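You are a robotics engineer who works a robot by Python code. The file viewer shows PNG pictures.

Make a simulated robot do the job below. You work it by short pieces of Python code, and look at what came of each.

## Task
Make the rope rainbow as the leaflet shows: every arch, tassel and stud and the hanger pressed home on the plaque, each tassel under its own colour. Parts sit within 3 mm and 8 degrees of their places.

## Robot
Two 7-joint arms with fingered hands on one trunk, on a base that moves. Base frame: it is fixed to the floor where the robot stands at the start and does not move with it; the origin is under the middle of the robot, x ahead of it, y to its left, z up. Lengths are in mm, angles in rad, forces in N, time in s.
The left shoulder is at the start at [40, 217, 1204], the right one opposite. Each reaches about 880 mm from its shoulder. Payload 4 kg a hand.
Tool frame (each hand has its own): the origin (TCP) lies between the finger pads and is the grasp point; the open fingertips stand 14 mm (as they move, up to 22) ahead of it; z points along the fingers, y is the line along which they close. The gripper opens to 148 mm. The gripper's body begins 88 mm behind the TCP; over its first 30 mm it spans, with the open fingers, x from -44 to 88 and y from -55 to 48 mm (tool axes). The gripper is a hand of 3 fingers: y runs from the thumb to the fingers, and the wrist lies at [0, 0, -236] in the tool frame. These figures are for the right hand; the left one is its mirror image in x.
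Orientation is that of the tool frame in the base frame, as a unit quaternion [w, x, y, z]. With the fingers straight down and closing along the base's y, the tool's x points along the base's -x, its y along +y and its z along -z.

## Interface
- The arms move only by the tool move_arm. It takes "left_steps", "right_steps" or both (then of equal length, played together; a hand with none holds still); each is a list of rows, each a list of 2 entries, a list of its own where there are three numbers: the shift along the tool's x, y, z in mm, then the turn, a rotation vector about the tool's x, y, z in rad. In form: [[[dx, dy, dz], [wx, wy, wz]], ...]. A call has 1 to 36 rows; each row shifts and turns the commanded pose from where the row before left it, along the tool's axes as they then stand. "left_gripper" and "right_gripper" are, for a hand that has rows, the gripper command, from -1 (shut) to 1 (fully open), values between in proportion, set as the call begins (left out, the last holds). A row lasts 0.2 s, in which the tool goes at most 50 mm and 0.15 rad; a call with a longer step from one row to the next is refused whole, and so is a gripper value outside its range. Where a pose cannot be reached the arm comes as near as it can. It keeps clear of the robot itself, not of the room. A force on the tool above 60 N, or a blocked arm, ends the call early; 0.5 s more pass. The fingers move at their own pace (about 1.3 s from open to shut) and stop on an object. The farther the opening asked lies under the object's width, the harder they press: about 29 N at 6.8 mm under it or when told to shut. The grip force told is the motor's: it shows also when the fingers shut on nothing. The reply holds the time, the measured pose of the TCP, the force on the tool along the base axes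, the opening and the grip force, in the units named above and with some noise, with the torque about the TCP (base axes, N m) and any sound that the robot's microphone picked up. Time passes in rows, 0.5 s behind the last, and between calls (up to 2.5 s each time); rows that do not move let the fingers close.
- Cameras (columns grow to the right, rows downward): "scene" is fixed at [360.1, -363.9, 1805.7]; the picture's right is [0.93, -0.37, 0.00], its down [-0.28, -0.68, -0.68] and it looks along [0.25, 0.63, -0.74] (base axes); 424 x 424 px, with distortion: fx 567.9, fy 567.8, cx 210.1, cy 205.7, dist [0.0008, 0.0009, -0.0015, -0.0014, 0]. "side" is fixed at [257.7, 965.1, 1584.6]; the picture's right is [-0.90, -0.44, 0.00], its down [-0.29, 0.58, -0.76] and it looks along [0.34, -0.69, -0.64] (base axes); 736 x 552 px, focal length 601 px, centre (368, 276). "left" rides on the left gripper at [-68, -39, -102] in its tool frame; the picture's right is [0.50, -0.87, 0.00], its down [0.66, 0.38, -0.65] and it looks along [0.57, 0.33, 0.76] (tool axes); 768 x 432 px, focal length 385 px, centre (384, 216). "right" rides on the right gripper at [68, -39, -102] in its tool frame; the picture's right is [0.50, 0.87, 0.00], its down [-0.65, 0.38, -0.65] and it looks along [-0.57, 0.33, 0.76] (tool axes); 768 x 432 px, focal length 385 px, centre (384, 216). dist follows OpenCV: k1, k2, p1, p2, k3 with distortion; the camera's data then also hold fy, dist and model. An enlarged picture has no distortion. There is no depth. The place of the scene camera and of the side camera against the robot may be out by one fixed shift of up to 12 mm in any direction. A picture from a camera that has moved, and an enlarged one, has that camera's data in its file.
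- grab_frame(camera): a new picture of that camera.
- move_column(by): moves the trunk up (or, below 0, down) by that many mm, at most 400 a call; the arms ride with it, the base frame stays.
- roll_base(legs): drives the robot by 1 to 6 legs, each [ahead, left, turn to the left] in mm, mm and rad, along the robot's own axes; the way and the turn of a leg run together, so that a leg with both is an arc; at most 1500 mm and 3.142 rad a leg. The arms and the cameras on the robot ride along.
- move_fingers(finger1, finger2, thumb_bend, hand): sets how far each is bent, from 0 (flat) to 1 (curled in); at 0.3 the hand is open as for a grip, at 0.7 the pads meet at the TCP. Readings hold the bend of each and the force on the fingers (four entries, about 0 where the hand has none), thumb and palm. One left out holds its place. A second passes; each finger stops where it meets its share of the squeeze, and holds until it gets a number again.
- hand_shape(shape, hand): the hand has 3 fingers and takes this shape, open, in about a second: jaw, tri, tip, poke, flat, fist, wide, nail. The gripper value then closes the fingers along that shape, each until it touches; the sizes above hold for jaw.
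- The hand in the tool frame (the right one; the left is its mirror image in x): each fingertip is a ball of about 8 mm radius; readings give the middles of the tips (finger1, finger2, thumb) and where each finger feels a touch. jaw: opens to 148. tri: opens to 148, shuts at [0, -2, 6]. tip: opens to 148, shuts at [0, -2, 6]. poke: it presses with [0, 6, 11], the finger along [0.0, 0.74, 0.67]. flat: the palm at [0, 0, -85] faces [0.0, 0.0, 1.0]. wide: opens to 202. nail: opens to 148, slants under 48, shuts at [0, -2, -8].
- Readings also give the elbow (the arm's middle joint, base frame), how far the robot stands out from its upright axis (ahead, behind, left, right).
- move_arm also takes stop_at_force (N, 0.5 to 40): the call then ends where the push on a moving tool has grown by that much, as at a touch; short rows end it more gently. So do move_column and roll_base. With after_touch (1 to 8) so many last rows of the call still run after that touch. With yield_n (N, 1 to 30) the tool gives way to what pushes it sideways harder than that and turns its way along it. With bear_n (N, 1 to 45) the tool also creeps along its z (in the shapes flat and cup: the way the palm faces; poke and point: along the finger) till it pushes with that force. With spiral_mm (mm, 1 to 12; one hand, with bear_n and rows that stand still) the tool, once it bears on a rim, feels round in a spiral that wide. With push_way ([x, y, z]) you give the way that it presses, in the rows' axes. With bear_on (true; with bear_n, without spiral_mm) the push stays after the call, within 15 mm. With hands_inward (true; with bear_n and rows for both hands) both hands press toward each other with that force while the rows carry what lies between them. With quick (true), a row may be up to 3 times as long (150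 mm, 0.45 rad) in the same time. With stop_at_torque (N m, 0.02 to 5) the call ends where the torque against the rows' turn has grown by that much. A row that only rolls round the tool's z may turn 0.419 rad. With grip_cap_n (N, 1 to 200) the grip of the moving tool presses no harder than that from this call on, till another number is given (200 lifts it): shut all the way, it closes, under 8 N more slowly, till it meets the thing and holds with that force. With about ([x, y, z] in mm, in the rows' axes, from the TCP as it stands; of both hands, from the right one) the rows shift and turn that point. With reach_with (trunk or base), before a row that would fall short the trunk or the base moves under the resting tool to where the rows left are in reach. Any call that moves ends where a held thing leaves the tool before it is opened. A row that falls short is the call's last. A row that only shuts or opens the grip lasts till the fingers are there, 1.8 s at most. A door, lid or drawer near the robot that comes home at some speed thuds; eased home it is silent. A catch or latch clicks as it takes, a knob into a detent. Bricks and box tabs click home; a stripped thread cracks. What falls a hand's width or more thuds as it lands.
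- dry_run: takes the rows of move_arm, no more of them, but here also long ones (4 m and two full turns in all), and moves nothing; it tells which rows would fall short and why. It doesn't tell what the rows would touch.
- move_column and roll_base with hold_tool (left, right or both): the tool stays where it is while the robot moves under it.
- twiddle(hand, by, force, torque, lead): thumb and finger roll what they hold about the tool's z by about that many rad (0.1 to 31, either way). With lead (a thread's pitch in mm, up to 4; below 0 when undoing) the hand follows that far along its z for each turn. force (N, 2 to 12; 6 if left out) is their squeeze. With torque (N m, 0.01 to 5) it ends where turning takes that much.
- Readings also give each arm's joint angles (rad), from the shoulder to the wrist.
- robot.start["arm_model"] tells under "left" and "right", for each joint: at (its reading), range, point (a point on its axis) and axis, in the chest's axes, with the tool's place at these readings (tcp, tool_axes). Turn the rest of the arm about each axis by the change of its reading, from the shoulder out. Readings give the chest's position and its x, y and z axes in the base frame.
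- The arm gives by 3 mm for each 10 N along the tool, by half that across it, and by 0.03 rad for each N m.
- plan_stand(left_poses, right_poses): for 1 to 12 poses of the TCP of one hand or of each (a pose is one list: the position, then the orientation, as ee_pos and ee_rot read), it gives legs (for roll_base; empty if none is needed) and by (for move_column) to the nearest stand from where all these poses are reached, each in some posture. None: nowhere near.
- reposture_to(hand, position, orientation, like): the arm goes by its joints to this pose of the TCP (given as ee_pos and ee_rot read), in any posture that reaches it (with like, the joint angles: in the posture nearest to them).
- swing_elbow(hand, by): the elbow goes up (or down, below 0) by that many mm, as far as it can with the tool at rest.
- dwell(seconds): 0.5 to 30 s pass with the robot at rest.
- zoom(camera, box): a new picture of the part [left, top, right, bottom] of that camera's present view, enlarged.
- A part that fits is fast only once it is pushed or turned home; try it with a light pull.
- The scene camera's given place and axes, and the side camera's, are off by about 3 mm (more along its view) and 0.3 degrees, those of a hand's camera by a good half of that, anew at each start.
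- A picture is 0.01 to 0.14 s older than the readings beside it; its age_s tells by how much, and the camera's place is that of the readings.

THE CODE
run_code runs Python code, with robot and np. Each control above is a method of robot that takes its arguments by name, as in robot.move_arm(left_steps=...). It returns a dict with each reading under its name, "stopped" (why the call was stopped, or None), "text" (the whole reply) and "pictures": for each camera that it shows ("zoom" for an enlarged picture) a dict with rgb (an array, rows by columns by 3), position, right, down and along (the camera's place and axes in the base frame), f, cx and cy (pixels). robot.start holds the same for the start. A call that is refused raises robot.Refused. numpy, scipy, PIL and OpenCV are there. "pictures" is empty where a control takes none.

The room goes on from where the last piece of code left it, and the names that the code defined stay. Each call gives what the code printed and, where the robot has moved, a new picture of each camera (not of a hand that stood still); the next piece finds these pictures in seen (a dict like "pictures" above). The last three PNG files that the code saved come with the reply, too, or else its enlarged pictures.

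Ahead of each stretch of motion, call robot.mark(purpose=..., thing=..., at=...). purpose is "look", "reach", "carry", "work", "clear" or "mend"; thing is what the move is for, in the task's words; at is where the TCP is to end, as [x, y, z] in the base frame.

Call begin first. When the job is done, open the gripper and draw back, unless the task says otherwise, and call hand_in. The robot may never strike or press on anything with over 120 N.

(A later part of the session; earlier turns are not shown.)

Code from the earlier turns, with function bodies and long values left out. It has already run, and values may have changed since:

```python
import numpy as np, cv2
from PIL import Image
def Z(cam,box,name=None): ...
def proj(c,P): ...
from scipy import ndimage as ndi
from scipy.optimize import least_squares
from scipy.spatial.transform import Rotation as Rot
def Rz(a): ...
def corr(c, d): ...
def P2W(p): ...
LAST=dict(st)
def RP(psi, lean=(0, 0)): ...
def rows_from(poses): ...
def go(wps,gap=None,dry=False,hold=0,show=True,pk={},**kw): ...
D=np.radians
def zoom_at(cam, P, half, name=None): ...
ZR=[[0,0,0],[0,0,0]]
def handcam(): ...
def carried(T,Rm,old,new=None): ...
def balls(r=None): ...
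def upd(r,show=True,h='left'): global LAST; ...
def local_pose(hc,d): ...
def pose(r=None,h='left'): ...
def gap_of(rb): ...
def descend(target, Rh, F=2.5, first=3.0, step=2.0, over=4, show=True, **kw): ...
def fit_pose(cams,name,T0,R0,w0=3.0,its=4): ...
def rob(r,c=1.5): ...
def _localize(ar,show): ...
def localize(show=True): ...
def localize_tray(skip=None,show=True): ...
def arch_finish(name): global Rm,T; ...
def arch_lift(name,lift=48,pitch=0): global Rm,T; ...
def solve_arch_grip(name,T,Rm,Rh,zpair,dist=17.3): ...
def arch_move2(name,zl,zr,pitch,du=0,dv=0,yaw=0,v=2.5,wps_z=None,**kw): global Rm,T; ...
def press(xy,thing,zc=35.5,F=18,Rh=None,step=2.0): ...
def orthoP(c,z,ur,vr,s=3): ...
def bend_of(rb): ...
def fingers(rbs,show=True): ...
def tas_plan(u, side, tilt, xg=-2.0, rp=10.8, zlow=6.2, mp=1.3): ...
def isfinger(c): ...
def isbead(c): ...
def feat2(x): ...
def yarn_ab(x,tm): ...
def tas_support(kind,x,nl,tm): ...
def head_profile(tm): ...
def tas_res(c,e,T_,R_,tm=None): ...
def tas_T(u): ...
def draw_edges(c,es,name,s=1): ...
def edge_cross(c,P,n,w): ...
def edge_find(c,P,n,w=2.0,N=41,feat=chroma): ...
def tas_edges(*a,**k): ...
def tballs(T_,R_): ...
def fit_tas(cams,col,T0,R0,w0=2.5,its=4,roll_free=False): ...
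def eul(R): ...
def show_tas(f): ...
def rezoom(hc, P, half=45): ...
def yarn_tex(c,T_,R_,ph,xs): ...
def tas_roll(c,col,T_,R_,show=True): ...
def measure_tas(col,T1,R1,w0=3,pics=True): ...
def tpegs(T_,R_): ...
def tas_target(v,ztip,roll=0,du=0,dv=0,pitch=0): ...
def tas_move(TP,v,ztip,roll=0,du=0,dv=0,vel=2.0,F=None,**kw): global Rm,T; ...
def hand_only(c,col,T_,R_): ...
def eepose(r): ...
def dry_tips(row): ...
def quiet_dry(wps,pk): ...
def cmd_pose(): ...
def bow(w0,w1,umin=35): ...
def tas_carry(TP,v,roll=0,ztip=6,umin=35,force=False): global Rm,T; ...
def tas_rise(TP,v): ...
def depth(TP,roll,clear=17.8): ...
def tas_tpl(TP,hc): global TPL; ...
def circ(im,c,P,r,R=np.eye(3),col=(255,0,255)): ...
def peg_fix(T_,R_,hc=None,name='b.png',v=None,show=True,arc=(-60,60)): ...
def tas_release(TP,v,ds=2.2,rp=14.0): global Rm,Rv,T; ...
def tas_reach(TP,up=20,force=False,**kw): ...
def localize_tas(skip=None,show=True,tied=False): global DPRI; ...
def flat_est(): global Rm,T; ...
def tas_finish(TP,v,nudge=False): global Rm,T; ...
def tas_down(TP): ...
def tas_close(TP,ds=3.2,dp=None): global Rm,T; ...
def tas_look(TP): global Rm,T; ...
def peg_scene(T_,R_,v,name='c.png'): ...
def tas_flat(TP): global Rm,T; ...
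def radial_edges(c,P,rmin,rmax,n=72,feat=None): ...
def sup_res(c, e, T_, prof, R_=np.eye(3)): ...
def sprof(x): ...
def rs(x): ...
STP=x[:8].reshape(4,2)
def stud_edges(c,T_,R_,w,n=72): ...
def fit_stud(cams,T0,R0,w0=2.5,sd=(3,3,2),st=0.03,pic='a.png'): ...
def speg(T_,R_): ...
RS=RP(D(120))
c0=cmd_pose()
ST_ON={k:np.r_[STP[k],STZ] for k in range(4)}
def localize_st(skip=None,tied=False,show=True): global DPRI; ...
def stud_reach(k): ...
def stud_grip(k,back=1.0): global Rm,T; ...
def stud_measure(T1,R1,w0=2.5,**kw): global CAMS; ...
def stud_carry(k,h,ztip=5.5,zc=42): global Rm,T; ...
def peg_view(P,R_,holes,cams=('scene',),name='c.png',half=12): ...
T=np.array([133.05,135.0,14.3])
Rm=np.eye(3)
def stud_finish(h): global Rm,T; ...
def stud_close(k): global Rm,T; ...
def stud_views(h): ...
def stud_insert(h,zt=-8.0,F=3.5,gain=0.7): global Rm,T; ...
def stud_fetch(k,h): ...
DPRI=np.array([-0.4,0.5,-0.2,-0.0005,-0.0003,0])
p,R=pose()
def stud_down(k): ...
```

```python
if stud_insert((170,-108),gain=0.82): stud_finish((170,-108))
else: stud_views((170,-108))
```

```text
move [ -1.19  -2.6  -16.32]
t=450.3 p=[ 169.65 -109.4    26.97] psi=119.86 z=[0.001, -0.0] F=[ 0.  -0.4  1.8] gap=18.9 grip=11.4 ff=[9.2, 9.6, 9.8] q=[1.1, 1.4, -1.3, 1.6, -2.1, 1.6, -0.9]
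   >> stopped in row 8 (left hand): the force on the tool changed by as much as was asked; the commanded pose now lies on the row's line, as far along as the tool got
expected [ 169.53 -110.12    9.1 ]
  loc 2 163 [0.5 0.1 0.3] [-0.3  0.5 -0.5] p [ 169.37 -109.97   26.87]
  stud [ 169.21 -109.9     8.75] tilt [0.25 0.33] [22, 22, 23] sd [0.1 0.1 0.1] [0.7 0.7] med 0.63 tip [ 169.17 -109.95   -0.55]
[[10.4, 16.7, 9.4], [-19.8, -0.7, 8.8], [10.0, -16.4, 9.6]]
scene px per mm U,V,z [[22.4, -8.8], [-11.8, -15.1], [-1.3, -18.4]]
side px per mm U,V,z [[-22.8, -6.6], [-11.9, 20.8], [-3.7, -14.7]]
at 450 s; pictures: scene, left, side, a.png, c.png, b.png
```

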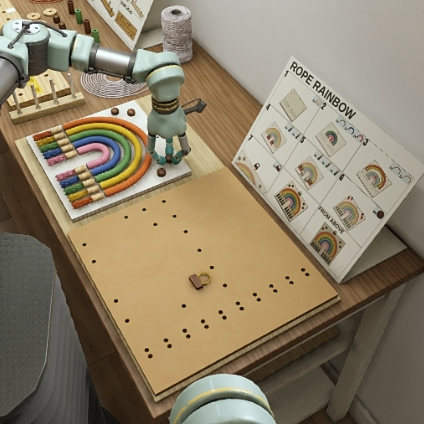

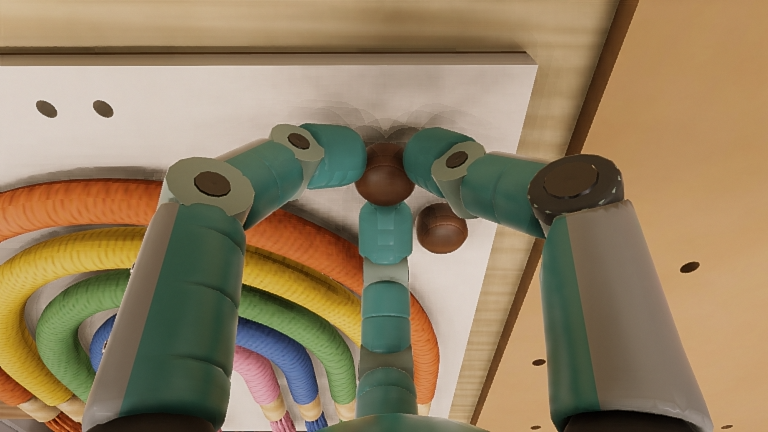

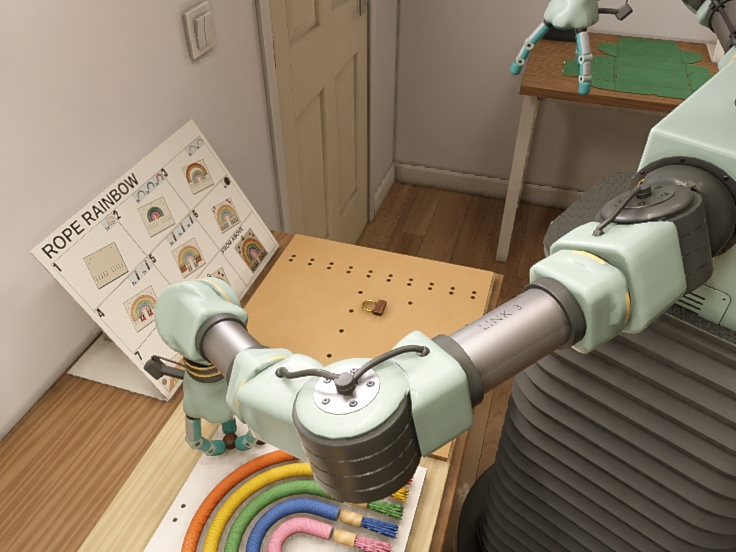

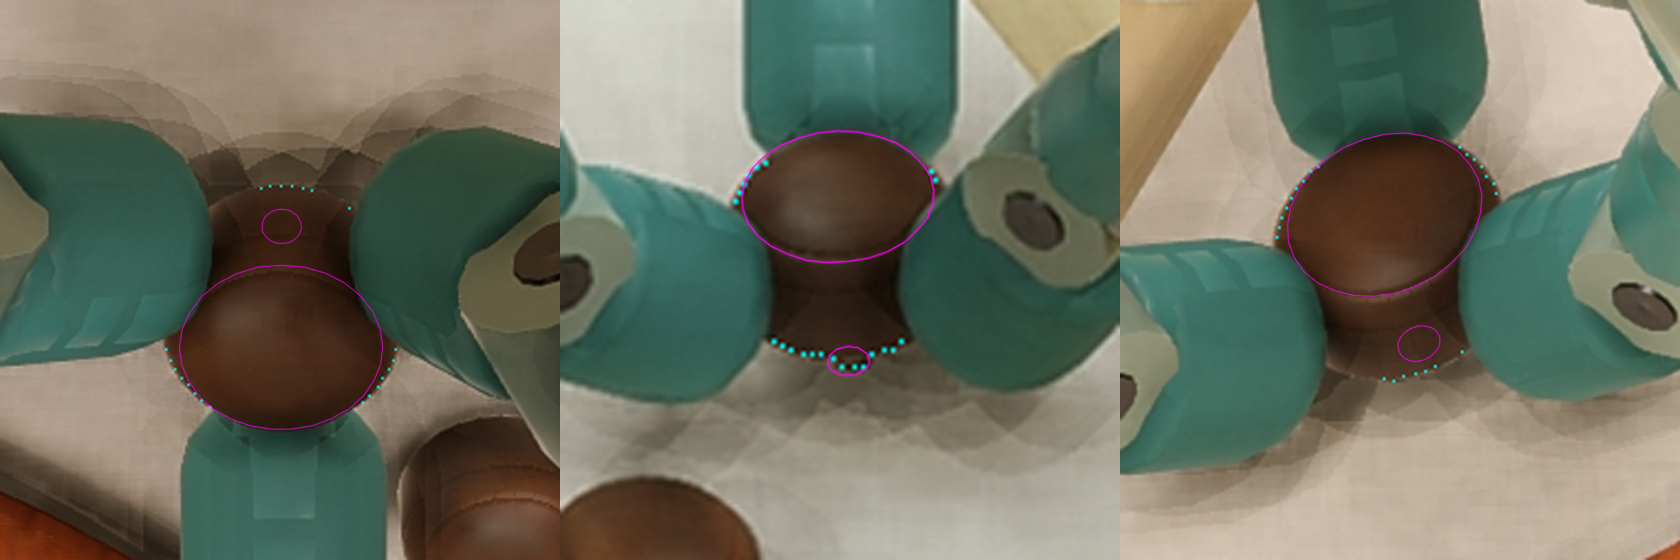

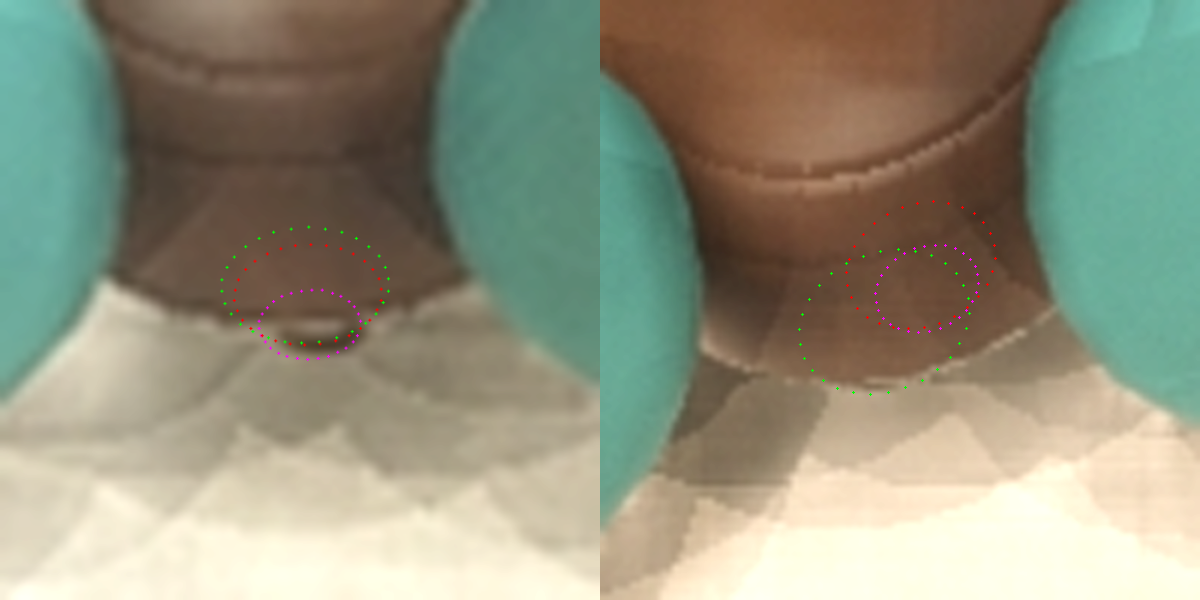

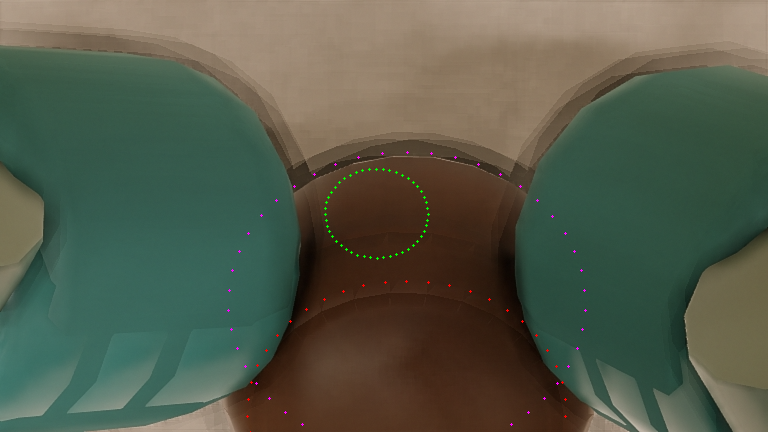

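```python
old=pose();p,R=old
robot.mark(purpose='carry',thing='stud',at=P2W([170,-108,18]).tolist())
rows=rows_from([(p+np.array([0.5,1.2,0])*i/4,R) for i in range(5)])+[ZR]*4
r=upd(robot.move_arm(left_steps=rows,bear_n=3));localize(False);T1,R1=carried(T,Rm,old);print(T1);T,Rm=stud_measure(T1,R1,st=0.006,sd=(1,1,1))
if T[2]<4.5: stud_finish((170,-108))
else: stud_views((170,-108))
```

```text
t=452.3 p=[ 170.69 -108.6    24.72] psi=119.96 z=[0.003, -0.0] F=[-0.4 -0.5  2.2] gap=18.4 grip=10.7 ff=[9.1, 9.4, 8.8] q=[1.1, 1.4, -1.3, 1.6, -2.1, 1.6, -0.9]
[ 169.77 -107.8     6.45]
  loc 2 159 [-0.6  0.4  0.5] [-1.3 -0.9  0.9] p [ 169.95 -107.93   24.65]
  stud [ 170.1  -108.11    6.27] tilt [0.45 0.45] [17, 22, 24] sd [0.2 0.1 0.1] [0.7 0.7] med 0.6 tip [ 170.02 -108.18   -3.03]
scene px per mm U,V,z [[22.4, -8.8], [-11.8, -15.1], [-1.2, -18.4]]
side px per mm U,V,z [[-22.8, -6.7], [-11.9, 20.9], [-3.7, -14.7]]
at 452 s; pictures: scene, side, a.png, c.png, b.png
```

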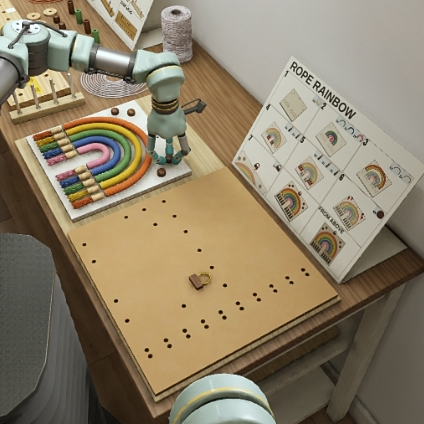

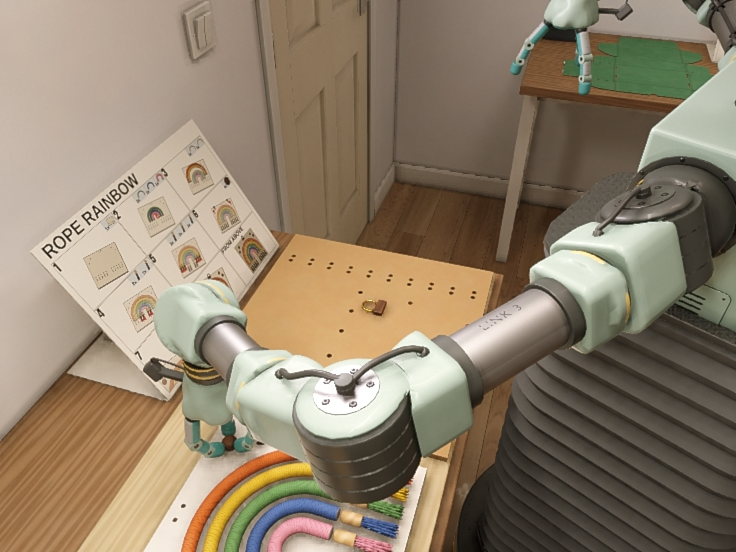

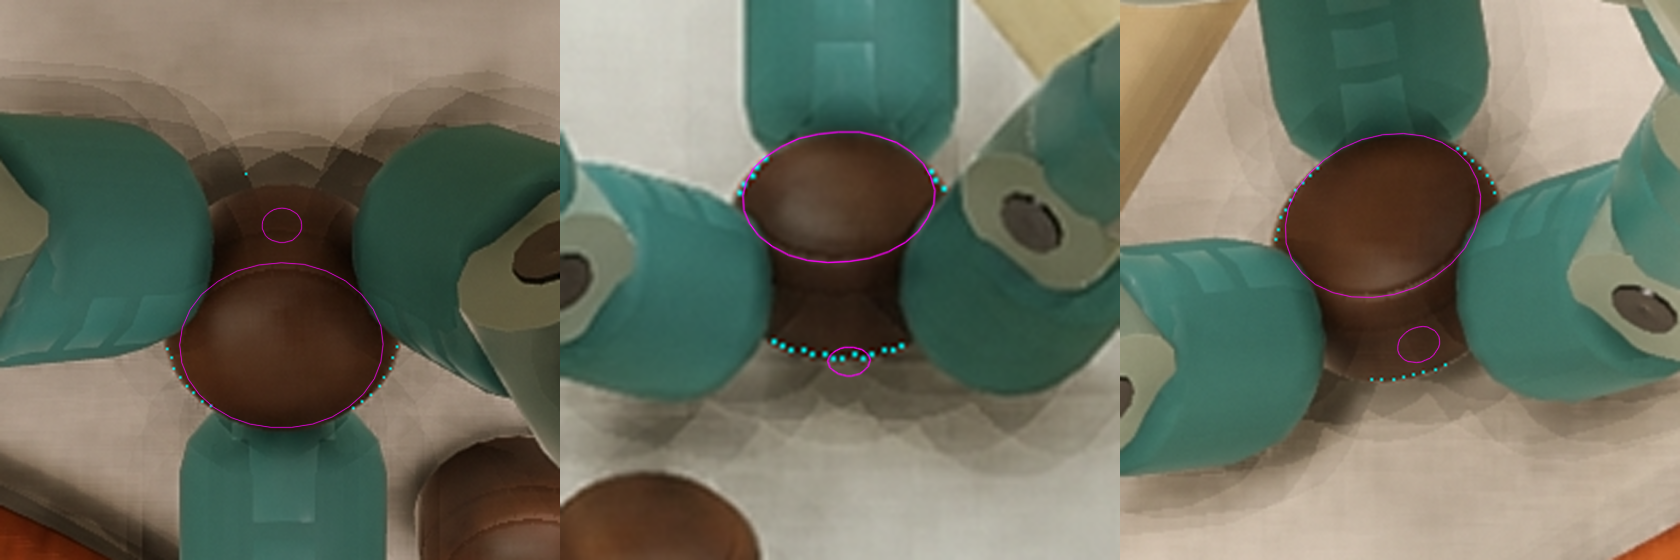

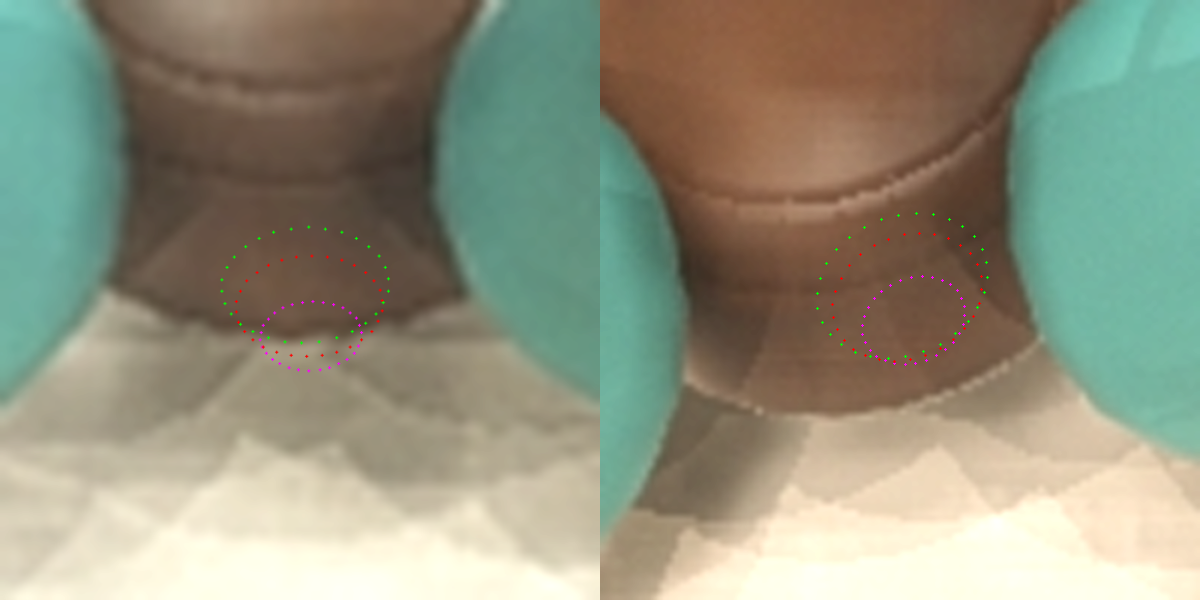

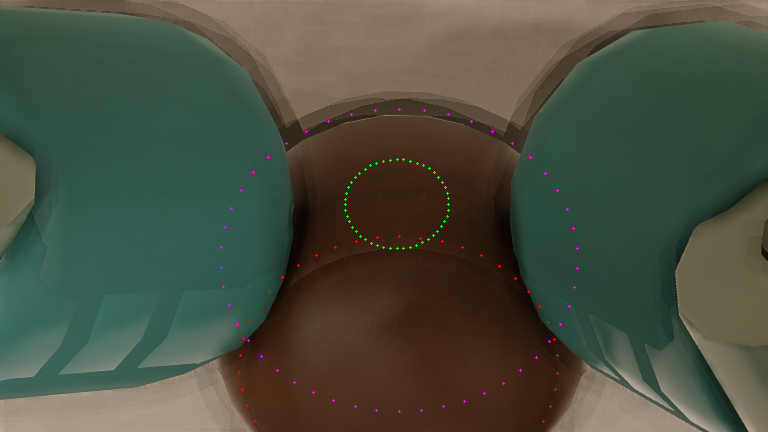

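```python
old=pose();r=go([(old[0]+[0,0,-5.2],old[1])],pk=dict(v=2.2,acc=5,vend=2,vstart=1.5),stop_at_force=5)
localize(False);T1,R1=carried(T,Rm,old);print(T1);T,Rm=stud_measure(T1,R1,st=0.006,sd=(1,1,1))
if T[2]<4.0: stud_finish((170,-108))
```

```text
t=453.2 p=[ 170.1  -108.46   20.29] psi=119.94 z=[0.002, 0.001] F=[0.7 0.7 1.1] gap=18.4 grip=10.8 ff=[9.3, 9.2, 8.9] q=[1.1, 1.4, -1.3, 1.6, -2.1, 1.6, -0.9]
[ 169.67 -108.61    2.05]
  loc 2 140 [-0.   0.4  0.2] [-1.1  0.2  0.3] p [ 169.56 -108.44   20.42]
  stud [ 169.7  -108.62    2.34] tilt [0.62 0.53] [22, 23, 28] sd [0.1 0.1 0.1] [0.7 0.7] med 0.56 tip [ 169.6  -108.71   -6.95]
t=455.3 p=[ 169.48 -107.53   38.12] psi=119.94 z=[0.001, 0.001] F=[ 1.2 -0.8  0.4] gap=25.8 grip=0.1 ff=[0.0, 0.0, 0.1] q=[1.1, 1.4, -1.3, 1.6, -2.2, 1.7, -0.9]
  loc 2 179 [ 0.3 -0.3  0.2] [-0.5  0.   0.5] p [ 169.56 -107.87   37.81]
  stud [ 169.73 -108.6    -0.22] tilt [0.54 0.46] [72, 65, 58] sd [0.1 0.1 0.1] [0.9 0.9] med 0.63 tip [ 169.64 -108.68   -9.52]
t=458.0 p=[ 170.8  -108.21   32.09] psi=119.99 z=[-0.001, 0.001] F=[-2.3  2.2  4.4] gap=0.0 grip=14.0 ff=[0.1, 0.0, 0.1] q=[1.1, 1.4, -1.3, 1.6, -2.1, 1.6, -0.9]
   >> heard: snap
   >> stopped in row 11 (left hand): the force on the tool changed by as much as was asked; the commanded pose now lies on the row's line, as far along as the tool got
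SNAP True
at 458 s; pictures: scene, left, side, a.png
```

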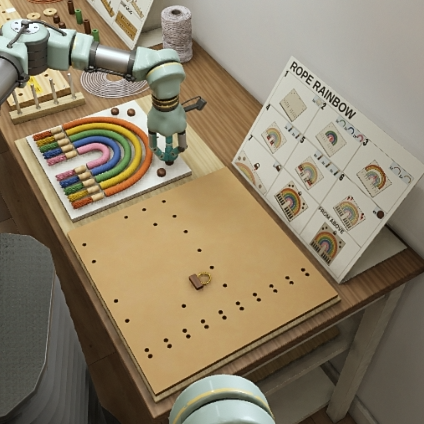

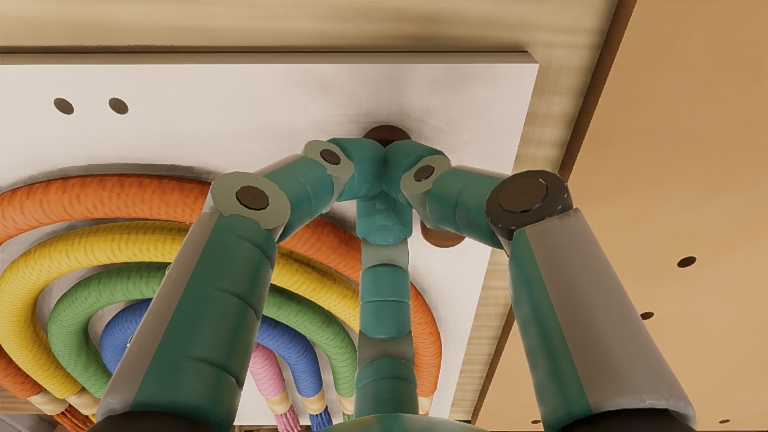

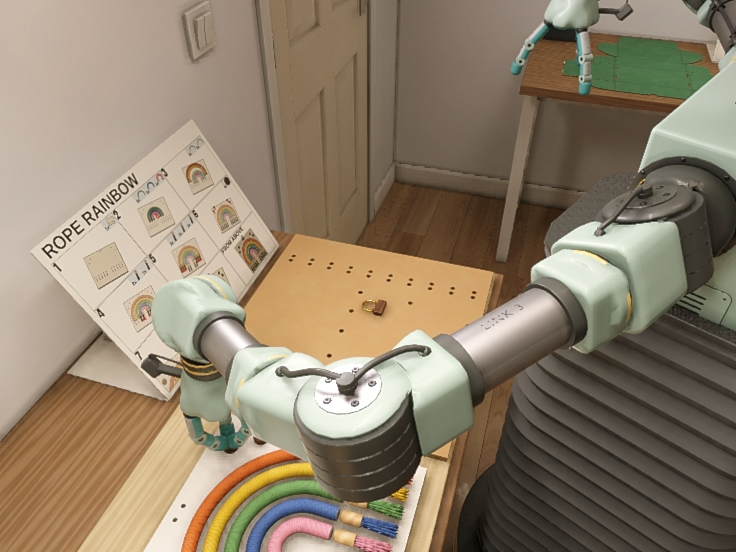

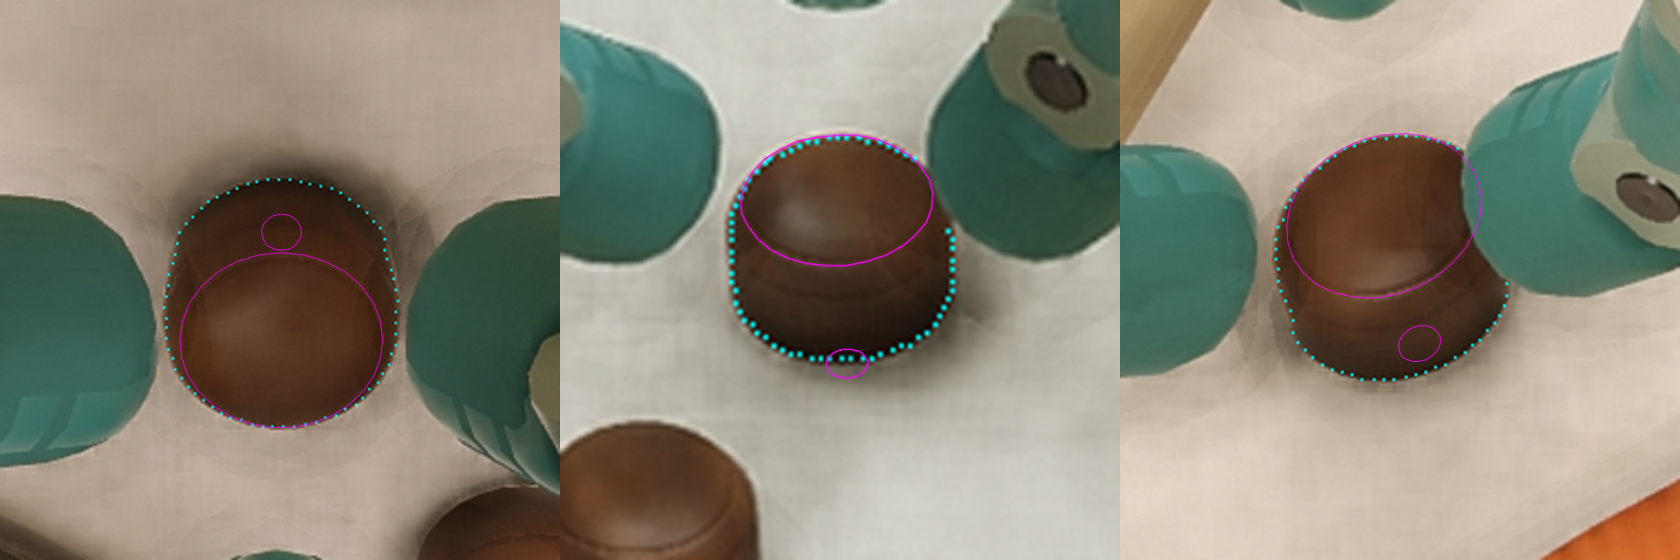

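```python
HC=[zoom_at('scene',[60,-447,3],35),zoom_at('side',[60,-447,3],35)]
def box_pts(b):
    hx,hy,H,r=b;out=[]
    dirs=np.array([[np.cos(e)*np.cos(a),np.cos(e)*np.sin(a),np.sin(e)] for e in D(np.array([0,30,60,90.])) for a in D(np.array([0,30,60,90.]))])
    for sx in(-1,1):
        for sy in(-1,1):
            for sz in(-1,1): out.append((np.array([hx-r,hy-r,H/2-r])+r*dirs)*[sx,sy,sz]+[0,0,H/2])
    return np.concatenate(out)
def ring_pts(g,n=60):
    t=np.linspace(0,2*np.pi,n,endpoint=False);return np.stack([g[0]+g[2]*np.cos(t),g[2]*np.sin(t),0*t+g[1]],1)
def hull_of(c,P): return cv2.convexHull(proj(c,P).astype(np.float32))[:,0].astype(float)
def hang_edges(c,T_,R_,b,w,n=90):
    hull=hull_of(c,box_pts(b)@R_.T+T_);s=c['f']/((T_-c['position'])@c['along']);rgb=c['rgb'].astype(float);H,W=rgb.shape[:2]
    g=ndi.gaussian_filter(rgb,(max(0.6,s*0.07),)*2+(0,));out=[];hh=np.r_[hull,hull[:1]]
    L=np.r_[0,np.cumsum(np.linalg.norm(np.diff(hh,axis=0),axis=1))];at=lambda l:np.array([np.interp(l%L[-1],L,hh[:,i]) for i in(0,1)]);cen=hull.mean(0)
    ru=proj(c,ring_pts(HG,120)@R_.T+T_)
    for l in np.linspace(0,L[-1],n,endpoint=False):
        q=at(l);d=at(l+s*0.6)-at(l-s*0.6);d=np.array([d[1],-d[0]])/np.linalg.norm(d);d*=np.sign(d@(q-cen))
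        if np.linalg.norm(ru-q,axis=1).min()<3.0*s: continue
        rr=np.arange(-(w+0.9)*s,(w+0.9)*s,0.25);pts=q+np.outer(rr,d)
        if pts.min()<1 or pts[:,0].max()>W-2 or pts[:,1].max()>H-2: continue
        pr=np.stack([ndi.map_coordinates(g[...,i],pts[:,::-1].T,order=1) for i in range(3)],1)
        gr=np.gradient(np.log(pr[:,1]+40));m=int(0.8*s*4);gr[:m]=0;gr[-m:]=0;k=int(np.argmax(gr));a,b_=pr[k-m],pr[min(k+m,len(pr)-1)]
        if b_[1]<1.3*a[1]+8 or a[0]<1.15*a[1] or b_[0]<0.99*b_[1]: continue
        out.append([*pts[k],gr[k]])
    return np.array(out).reshape(-1,3)
def hull_res(c,e,P):
    uv=proj(c,P);A=np.linspace(0,2*np.pi,720,endpoint=False);N=np.stack([np.cos(A),np.sin(A)],1);h=(uv@N.T).max(0)
    return (e[:,:2]@N.T-h).max(1)/(c['f']/((P.mean(0)-c['position'])@c['along']))
HG=np.array([19.,6,12.5]);x=np.array([52.5,-447,-3.4,0,8,17,12,1.5])
for it in range(3):
    eds=[(c,hang_edges(c,x[:3],Rz(x[3]),x[4:],3 if it==0 else 1.2)) for c in HC]
    x=least_squares(lambda x:np.concatenate([rob(hull_res(c,e,box_pts(x[4:])@Rz(x[3]).T+x[:3])/0.15) for c,e in eds]+[[(x[2]+3.4)/0.3,(x[7]-1.5)/0.5]]),x,x_scale=[1,1,1,.02,1,1,1,1]).x;print(x)
HT0=x[:3].copy();HR0=Rz(x[3]);HB=x[4:].copy()
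def hang_pic(eds,T_,R_,name='a.png',half=34):
    ims=[]
    for c,e in eds:
        P=T_+R_@[8,0,4];s=c['f']/((P-c['position'])@c['along']);h=int(half*s);u0,v0=(np.array(proj(c,P))-h).astype(int);M_=np.array([[300/h,0,-u0*300/h],[0,300/h,-v0*300/h]])
        im=cv2.warpAffine(c['rgb'],M_,(600,600),flags=cv2.INTER_CUBIC);tr=lambda uv:np.round((np.asarray(uv)-[u0,v0])*300/h).astype(np.int32)
        for a in e: cv2.circle(im,tuple(int(v) for v in tr(a[:2])),1,(0,255,255),-1)
        hx,hy,H,r=HB
        for Q in(ring_pts(HG),np.array([[hx-r,hy-r,H],[hx-r,r-hy,H],[r-hx,r-hy,H],[r-hx,hy-r,H]])): cv2.polylines(im,[tr(proj(c,Q@R_.T+T_))],True,(255,0,255),1,cv2.LINE_AA)
        for Pp in hpegs(T_,R_): cv2.circle(im,tuple(int(v) for v in tr(proj(c,Pp))),3,(255,0,0),1)
        ims.append(im)
    Image.fromarray(np.hstack(ims)).save(name)
def hpegs(T_,R_): return T_+np.array([[0,10,-9.3],[0,-10,-9.3]])@R_.T
hang_pic(eds,HT0,HR0)
z=Z('scene',[285,190,385,290],'b.png');z=Z('side',[140,310,240,400],'c.png')
```

```text
[  52.08 -447.1    -3.15    0.      7.83   16.76    9.85    1.73]
[  52.1  -447.1    -3.26    0.      7.89   16.82   10.06    1.99]
[  52.09 -447.11   -3.25    0.      7.88   16.8    10.01    1.94]
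at 458 s; pictures: a.png, b.png, c.png
```

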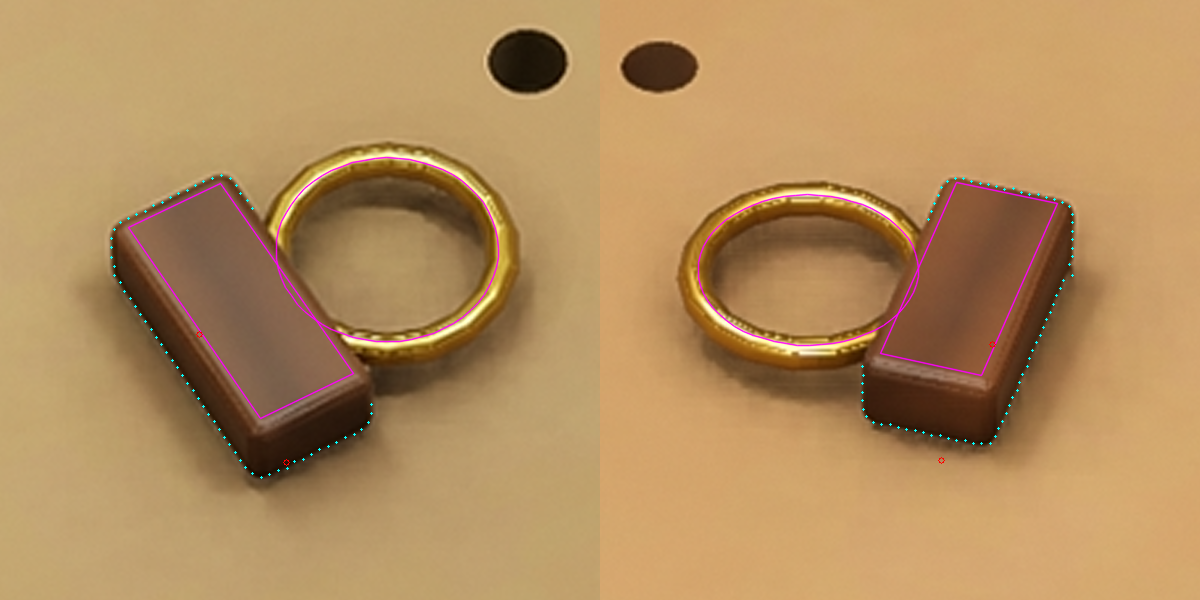

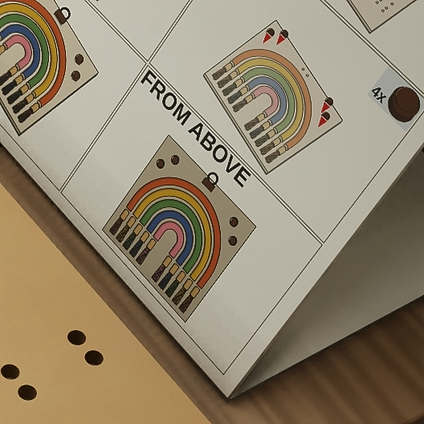

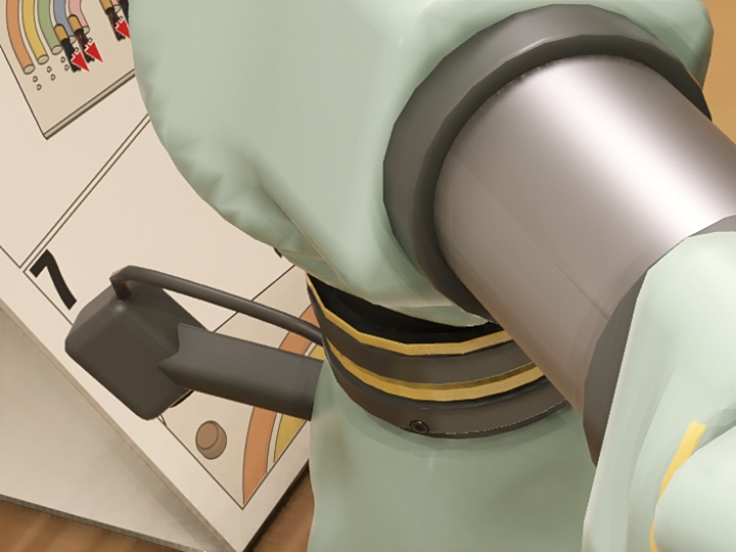

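```python
def ring_edges(c,T_,R_,w=2.5):
    s=c['f']/((T_-c['position'])@c['along']);rgb=ndi.gaussian_filter(c['rgb'].astype(float),(max(0.6,s*0.07),)*2+(0,));H,W=rgb.shape[:2]
    sat=(rgb[...,0]-rgb[...,2])/(rgb[...,0]+rgb[...,2]+25);out=[];bh=cv2.convexHull(proj(c,box_pts(HB)@R_.T+T_).astype(np.float32))
    P=lambda a:T_+R_@[HG[0]+HG[2]*np.cos(a),HG[2]*np.sin(a),HG[1]]
    for a in D(np.arange(-130,131,6.5)):
        q=np.array(proj(c,P(a)));d=np.array(proj(c,P(a+0.01)))-q;d=np.array([d[1],-d[0]])/np.linalg.norm(d)
        if cv2.pointPolygonTest(bh,(float(q[0]),float(q[1])),True)>-3*s: continue
        rr=np.arange(-(w+2.8)*s,(w+2.8)*s,0.25);pts=q+np.outer(rr,d)
        if pts.min()<1 or pts[:,0].max()>W-2 or pts[:,1].max()>H-2: continue
        pr=ndi.map_coordinates(sat,pts[:,::-1].T,order=1);col=np.stack([ndi.map_coordinates(rgb[...,i],pts[:,::-1].T,order=1) for i in range(3)],1)
        if isfinger(col).any(): continue
        m=int(0.5*s*4);b0,b1=pr[:m].mean(),pr[-m:].mean();pk=pr.max()
        if pk-max(b0,b1)<0.12: continue
        i0=np.argmax(pr>(b0+pk)/2);i1=len(pr)-1-np.argmax(pr[::-1]>(b1+pk)/2);wd=(rr[i1]-rr[i0])/s
        if 2.9<wd<4.9: out.append([*((pts[i0]+pts[i1])/2),wd])
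    return np.array(out).reshape(-1,3)
def ring_res(c,e,T_,R_,g=None):
    uv=proj(c,ring_pts(HG if g is None else g,360)@R_.T+T_);s=c['f']/((T_-c['position'])@c['along'])
    k=np.argmin(np.linalg.norm(e[:,None,:2]-uv[None],axis=2),1);d=uv[(k+1)%360]-uv[k-1];d/=np.linalg.norm(d,axis=1,keepdims=True)
    v=e[:,:2]-uv[k];return (v[:,0]*d[:,1]-v[:,1]*d[:,0])/s
for it in range(2):
    re=[(c,ring_edges(c,HT0,HR0,1.5)) for c in HC]
    s=least_squares(lambda g:np.concatenate([rob(ring_res(c,e,HT0+[0,g[3],0],HR0,g)/0.2) for c,e in re]),np.r_[HG,0]);HG=s.x[:3];print(s.x,[len(e) for c,e in re],np.median(np.abs(s.fun)),np.median(re[0][1][:,2]))
def fit_hang(cams,T0,R0,w0=2.5,sd=(2,2,1.5),st=0.015,pic='a.png'):
    x=np.zeros(6);po=lambda x:(T0+x[:3],Rot.from_rotvec(x[3:]).as_matrix()@R0);BP=box_pts(HB)
    for it in range(3):
        w=w0 if it==0 else 1.0;eds=[(c,hang_edges(c,*po(x),HB,w),ring_edges(c,*po(x),w)) for c in cams]
        def rs(x):
            T_,R_=po(x);o=[x/np.array([*sd,st,st,0.06])]
            for c,e,g in eds:
                if len(e)>3: o.append(rob(hull_res(c,e,BP@R_.T+T_)/0.25))
                if len(g)>3: o.append(rob(ring_res(c,g,T_,R_)/0.3))
            return np.concatenate(o)
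        s=least_squares(rs,x,x_scale=[1,1,1,.02,.02,.02]);x=s.x
    T_,R_=po(x);sdv=np.sqrt(np.diag(np.linalg.inv(s.jac.T@s.jac)))*2
    print('  hanger',T_,'rpy',eul(R_),[(len(e),len(g)) for c,e,g in eds],'sd',sdv[:3].round(1),np.degrees(sdv[3:]).round(1),'med',round(np.median(np.abs(s.fun)),2),'pegs',hpegs(T_,R_).round(2).tolist())
    if pic: hang_pic([(c,np.r_[e,g]) for c,e,g in eds],T_,R_,pic)
    return T_,R_
fit_hang(HC,HT0,HR0)
RH=RP(D(90));c0=cmd_pose()
for P in([52.1,-426,14],[188,19.4,18]):
    P=np.array(P,float);print(robot.dry_run(left_steps=rows_from([c0,(P+[0,0,40],RH),(P,RH)]))['text'][:200])
```

```text
[19.04  4.94 12.86 -0.06] [29, 28] 0.21144991554169174 3.4019933936377367
[19.02  4.92 12.87 -0.06] [28, 27] 0.21674607847815613 3.4019933936377367
  hanger [  52.09 -447.12   -3.24] rpy [0.05 0.   0.02] [(68, 27), (71, 29)] sd [0.1 0.1 0.1] [0.4 0.4 0.2] med 0.16 pegs [[52.09, -437.11, -12.53], [52.1, -457.11, -12.55]]
Traceback (most recent call last):
  File "code187", line 40, in <module>
    RH=RP(D(90));c0=cmd_pose()
                    ~~~~~~~~^^
  File "code98", line 3, in cmd_pose
    o=dry_tips([0,0,0])[0];x=dry_tips([1500,0,0])[0]-o;y=dry_tips([0,1500,0])[0]-o
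      ~~~~~~~~^^^^^^^^^
  File "code96", line 4, in dry_tips
    t=robot.dry_run(left_steps=[[row,[0,0,0]]])['text'];m=re.search(r'base frame\): (\[\[.*\]\])',t)
                                                          ^^^^^^^^^
AttributeError: 'list' object has no attribute 'search'
at 458 s; pictures: scene, side, a.png
```

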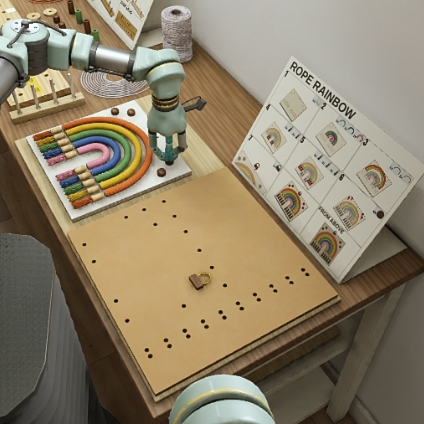

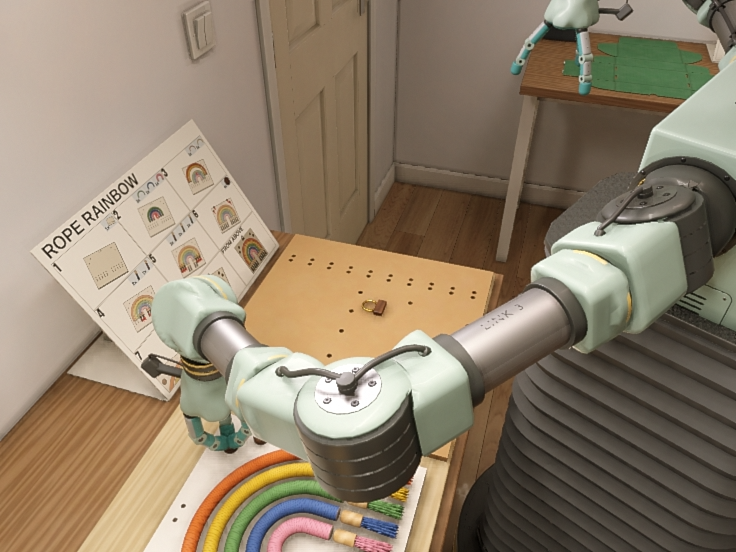

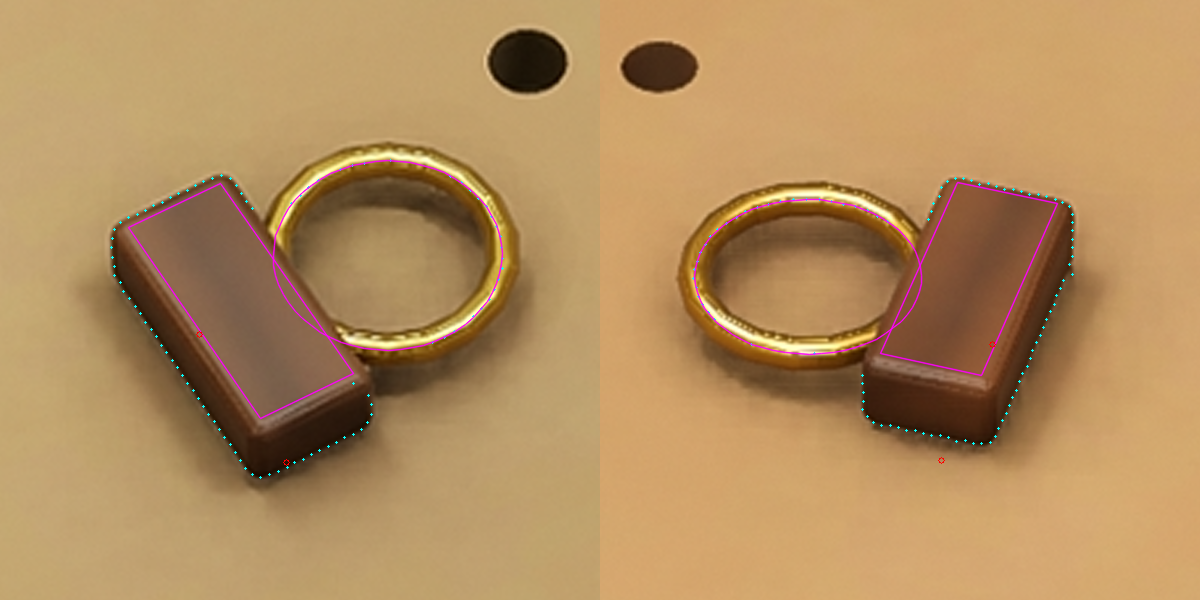

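```python
import re
RH=RP(D(90));c0=cmd_pose();okk=True
for P in([52.1,-426,14],[188,19.4,18]):
    P=np.array(P,float);t=robot.dry_run(left_steps=rows_from([c0,(P+[0,0,40],RH),(P,RH)]))['text'];print(t[:200]);okk&='every row is in reach' in t
HT0=np.array([52.09,-447.12,-3.3]);HR0=np.eye(3)
def hang_localize(tied=False):
    global DPRI
    hc=handcam();d0=DPRI if tied else np.zeros(6);d=d0.copy();sp,sr=(0.3,0.0008) if tied else (0.7,0.0018);BP=box_pts(HB)+HT0
    for it in range(3):
        cc=corr(hc,d);w=3 if it==0 else 1.2;e=hang_edges(cc,HT0,HR0,HB,w);g=ring_edges(cc,HT0,HR0,w);we=min(1,np.sqrt(25/max(len(e)+len(g),1)))
        d=least_squares(lambda d:np.concatenate([rob(hull_res(corr(hc,d),e,BP)/0.3)*we if len(e) else [],rob(ring_res(corr(hc,d),g,HT0,HR0)/0.3)*we if len(g) else [],(d-d0)[:3]/sp,(d-d0)[3:]/sr]),d,x_scale=[1,1,1,.005,.005,.005]).x
    local_pose(hc,d)
    if not tied: DPRI=d
    print('  loc',len(e),len(g),d[:3].round(1),(d[3:]*1000).round(1),'p',pose()[0]);return corr(hc,d)
if okk:
    p,R=c0;pg=np.array([52.1,-447.1+21.2,15.7]);dirv=pg-p;dirv[2]=0;dirv/=np.linalg.norm(dirv)
    wps=bow((np.r_[p[:2]+dirv[:2]*5,54],R),(pg+[0,0,38]-dirv*6,RH))+[(pg+[0.5,0,15],RH,14)]
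    pk=dict(v=44,acc=11,vend=3,blend=16,start=c0)
    if quiet_dry(wps,pk):
        robot.mark(purpose='reach',thing='hanger',at=P2W(pg).tolist())
        r=go(wps,pk=pk,gap=32.0,grip_cap_n=11)
        r=fingers([10.8,10.8,49.0]);print(r['left_fingertips'],r['left_bend'])
        hc=hang_localize();print((balls()-HT0).round(1).tolist())
        fit_hang([rezoom(hc,HT0+[6,0,5],50),zoom_at('scene',HT0+[6,0,5],35),zoom_at('side',HT0+[6,0,5],35)],HT0,HR0,w0=1.5)
```

```text
every row is in reach
left fingertips at the last pose, as now bent (base frame): [[589.0, 279.0, 851.0], [577.0, 277.0, 851.0], [584.0, 269.0, 851.0]]
every row is in reach
left fingertips at the last pose, as now bent (base frame): [[658.0, 740.0, 855.0], [646.0, 738.0, 855.0], [653.0, 730.0, 855.0]]
t=461.6 p=[  51.38 -427.04   31.06] psi=90.17 z=[-0.006, -0.002] F=[-0.1 -0.4 -0.3] gap=31.2 grip=0.1 ff=[0.0, 0.0, 0.1] q=[1.2, 0.8, -1.4, 2.0, -2.5, 1.9, -0.6]
t=463.0 p=[  51.4  -426.95   31.06] psi=90.17 z=[-0.006, -0.002] F=[-0.4  0.1  0.1] gap=38.0 grip=0.0 ff=[0.1, 0.0, 0.1] q=[1.2, 0.8, -1.4, 2.0, -2.5, 1.9, -0.6]
[[-9.6, 6.2, 6.5], [10.0, 6.0, 7.2], [0.1, -45.2, 5.4]] [0.68, 0.68, 0.49]
  loc 68 37 [-0.5  0.7  0.4] [-0.7 -0.6 -0. ] p [  50.93 -425.96   31.26]
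[[11.2, 29.0, 24.5], [-14.1, 28.8, 23.9], [-1.2, -27.4, 25.7]]
  hanger [  52.03 -447.14   -3.19] rpy [0.04 0.3  0.08] [(64, 37), (26, 4), (0, 0)] sd [0.1 0.1 0.2] [0.6 0.8 0.3] med 0.16 pegs [[51.97, -437.13, -12.49], [52.0, -457.13, -12.5]]
at 463 s; pictures: scene, left, side, a.png
```

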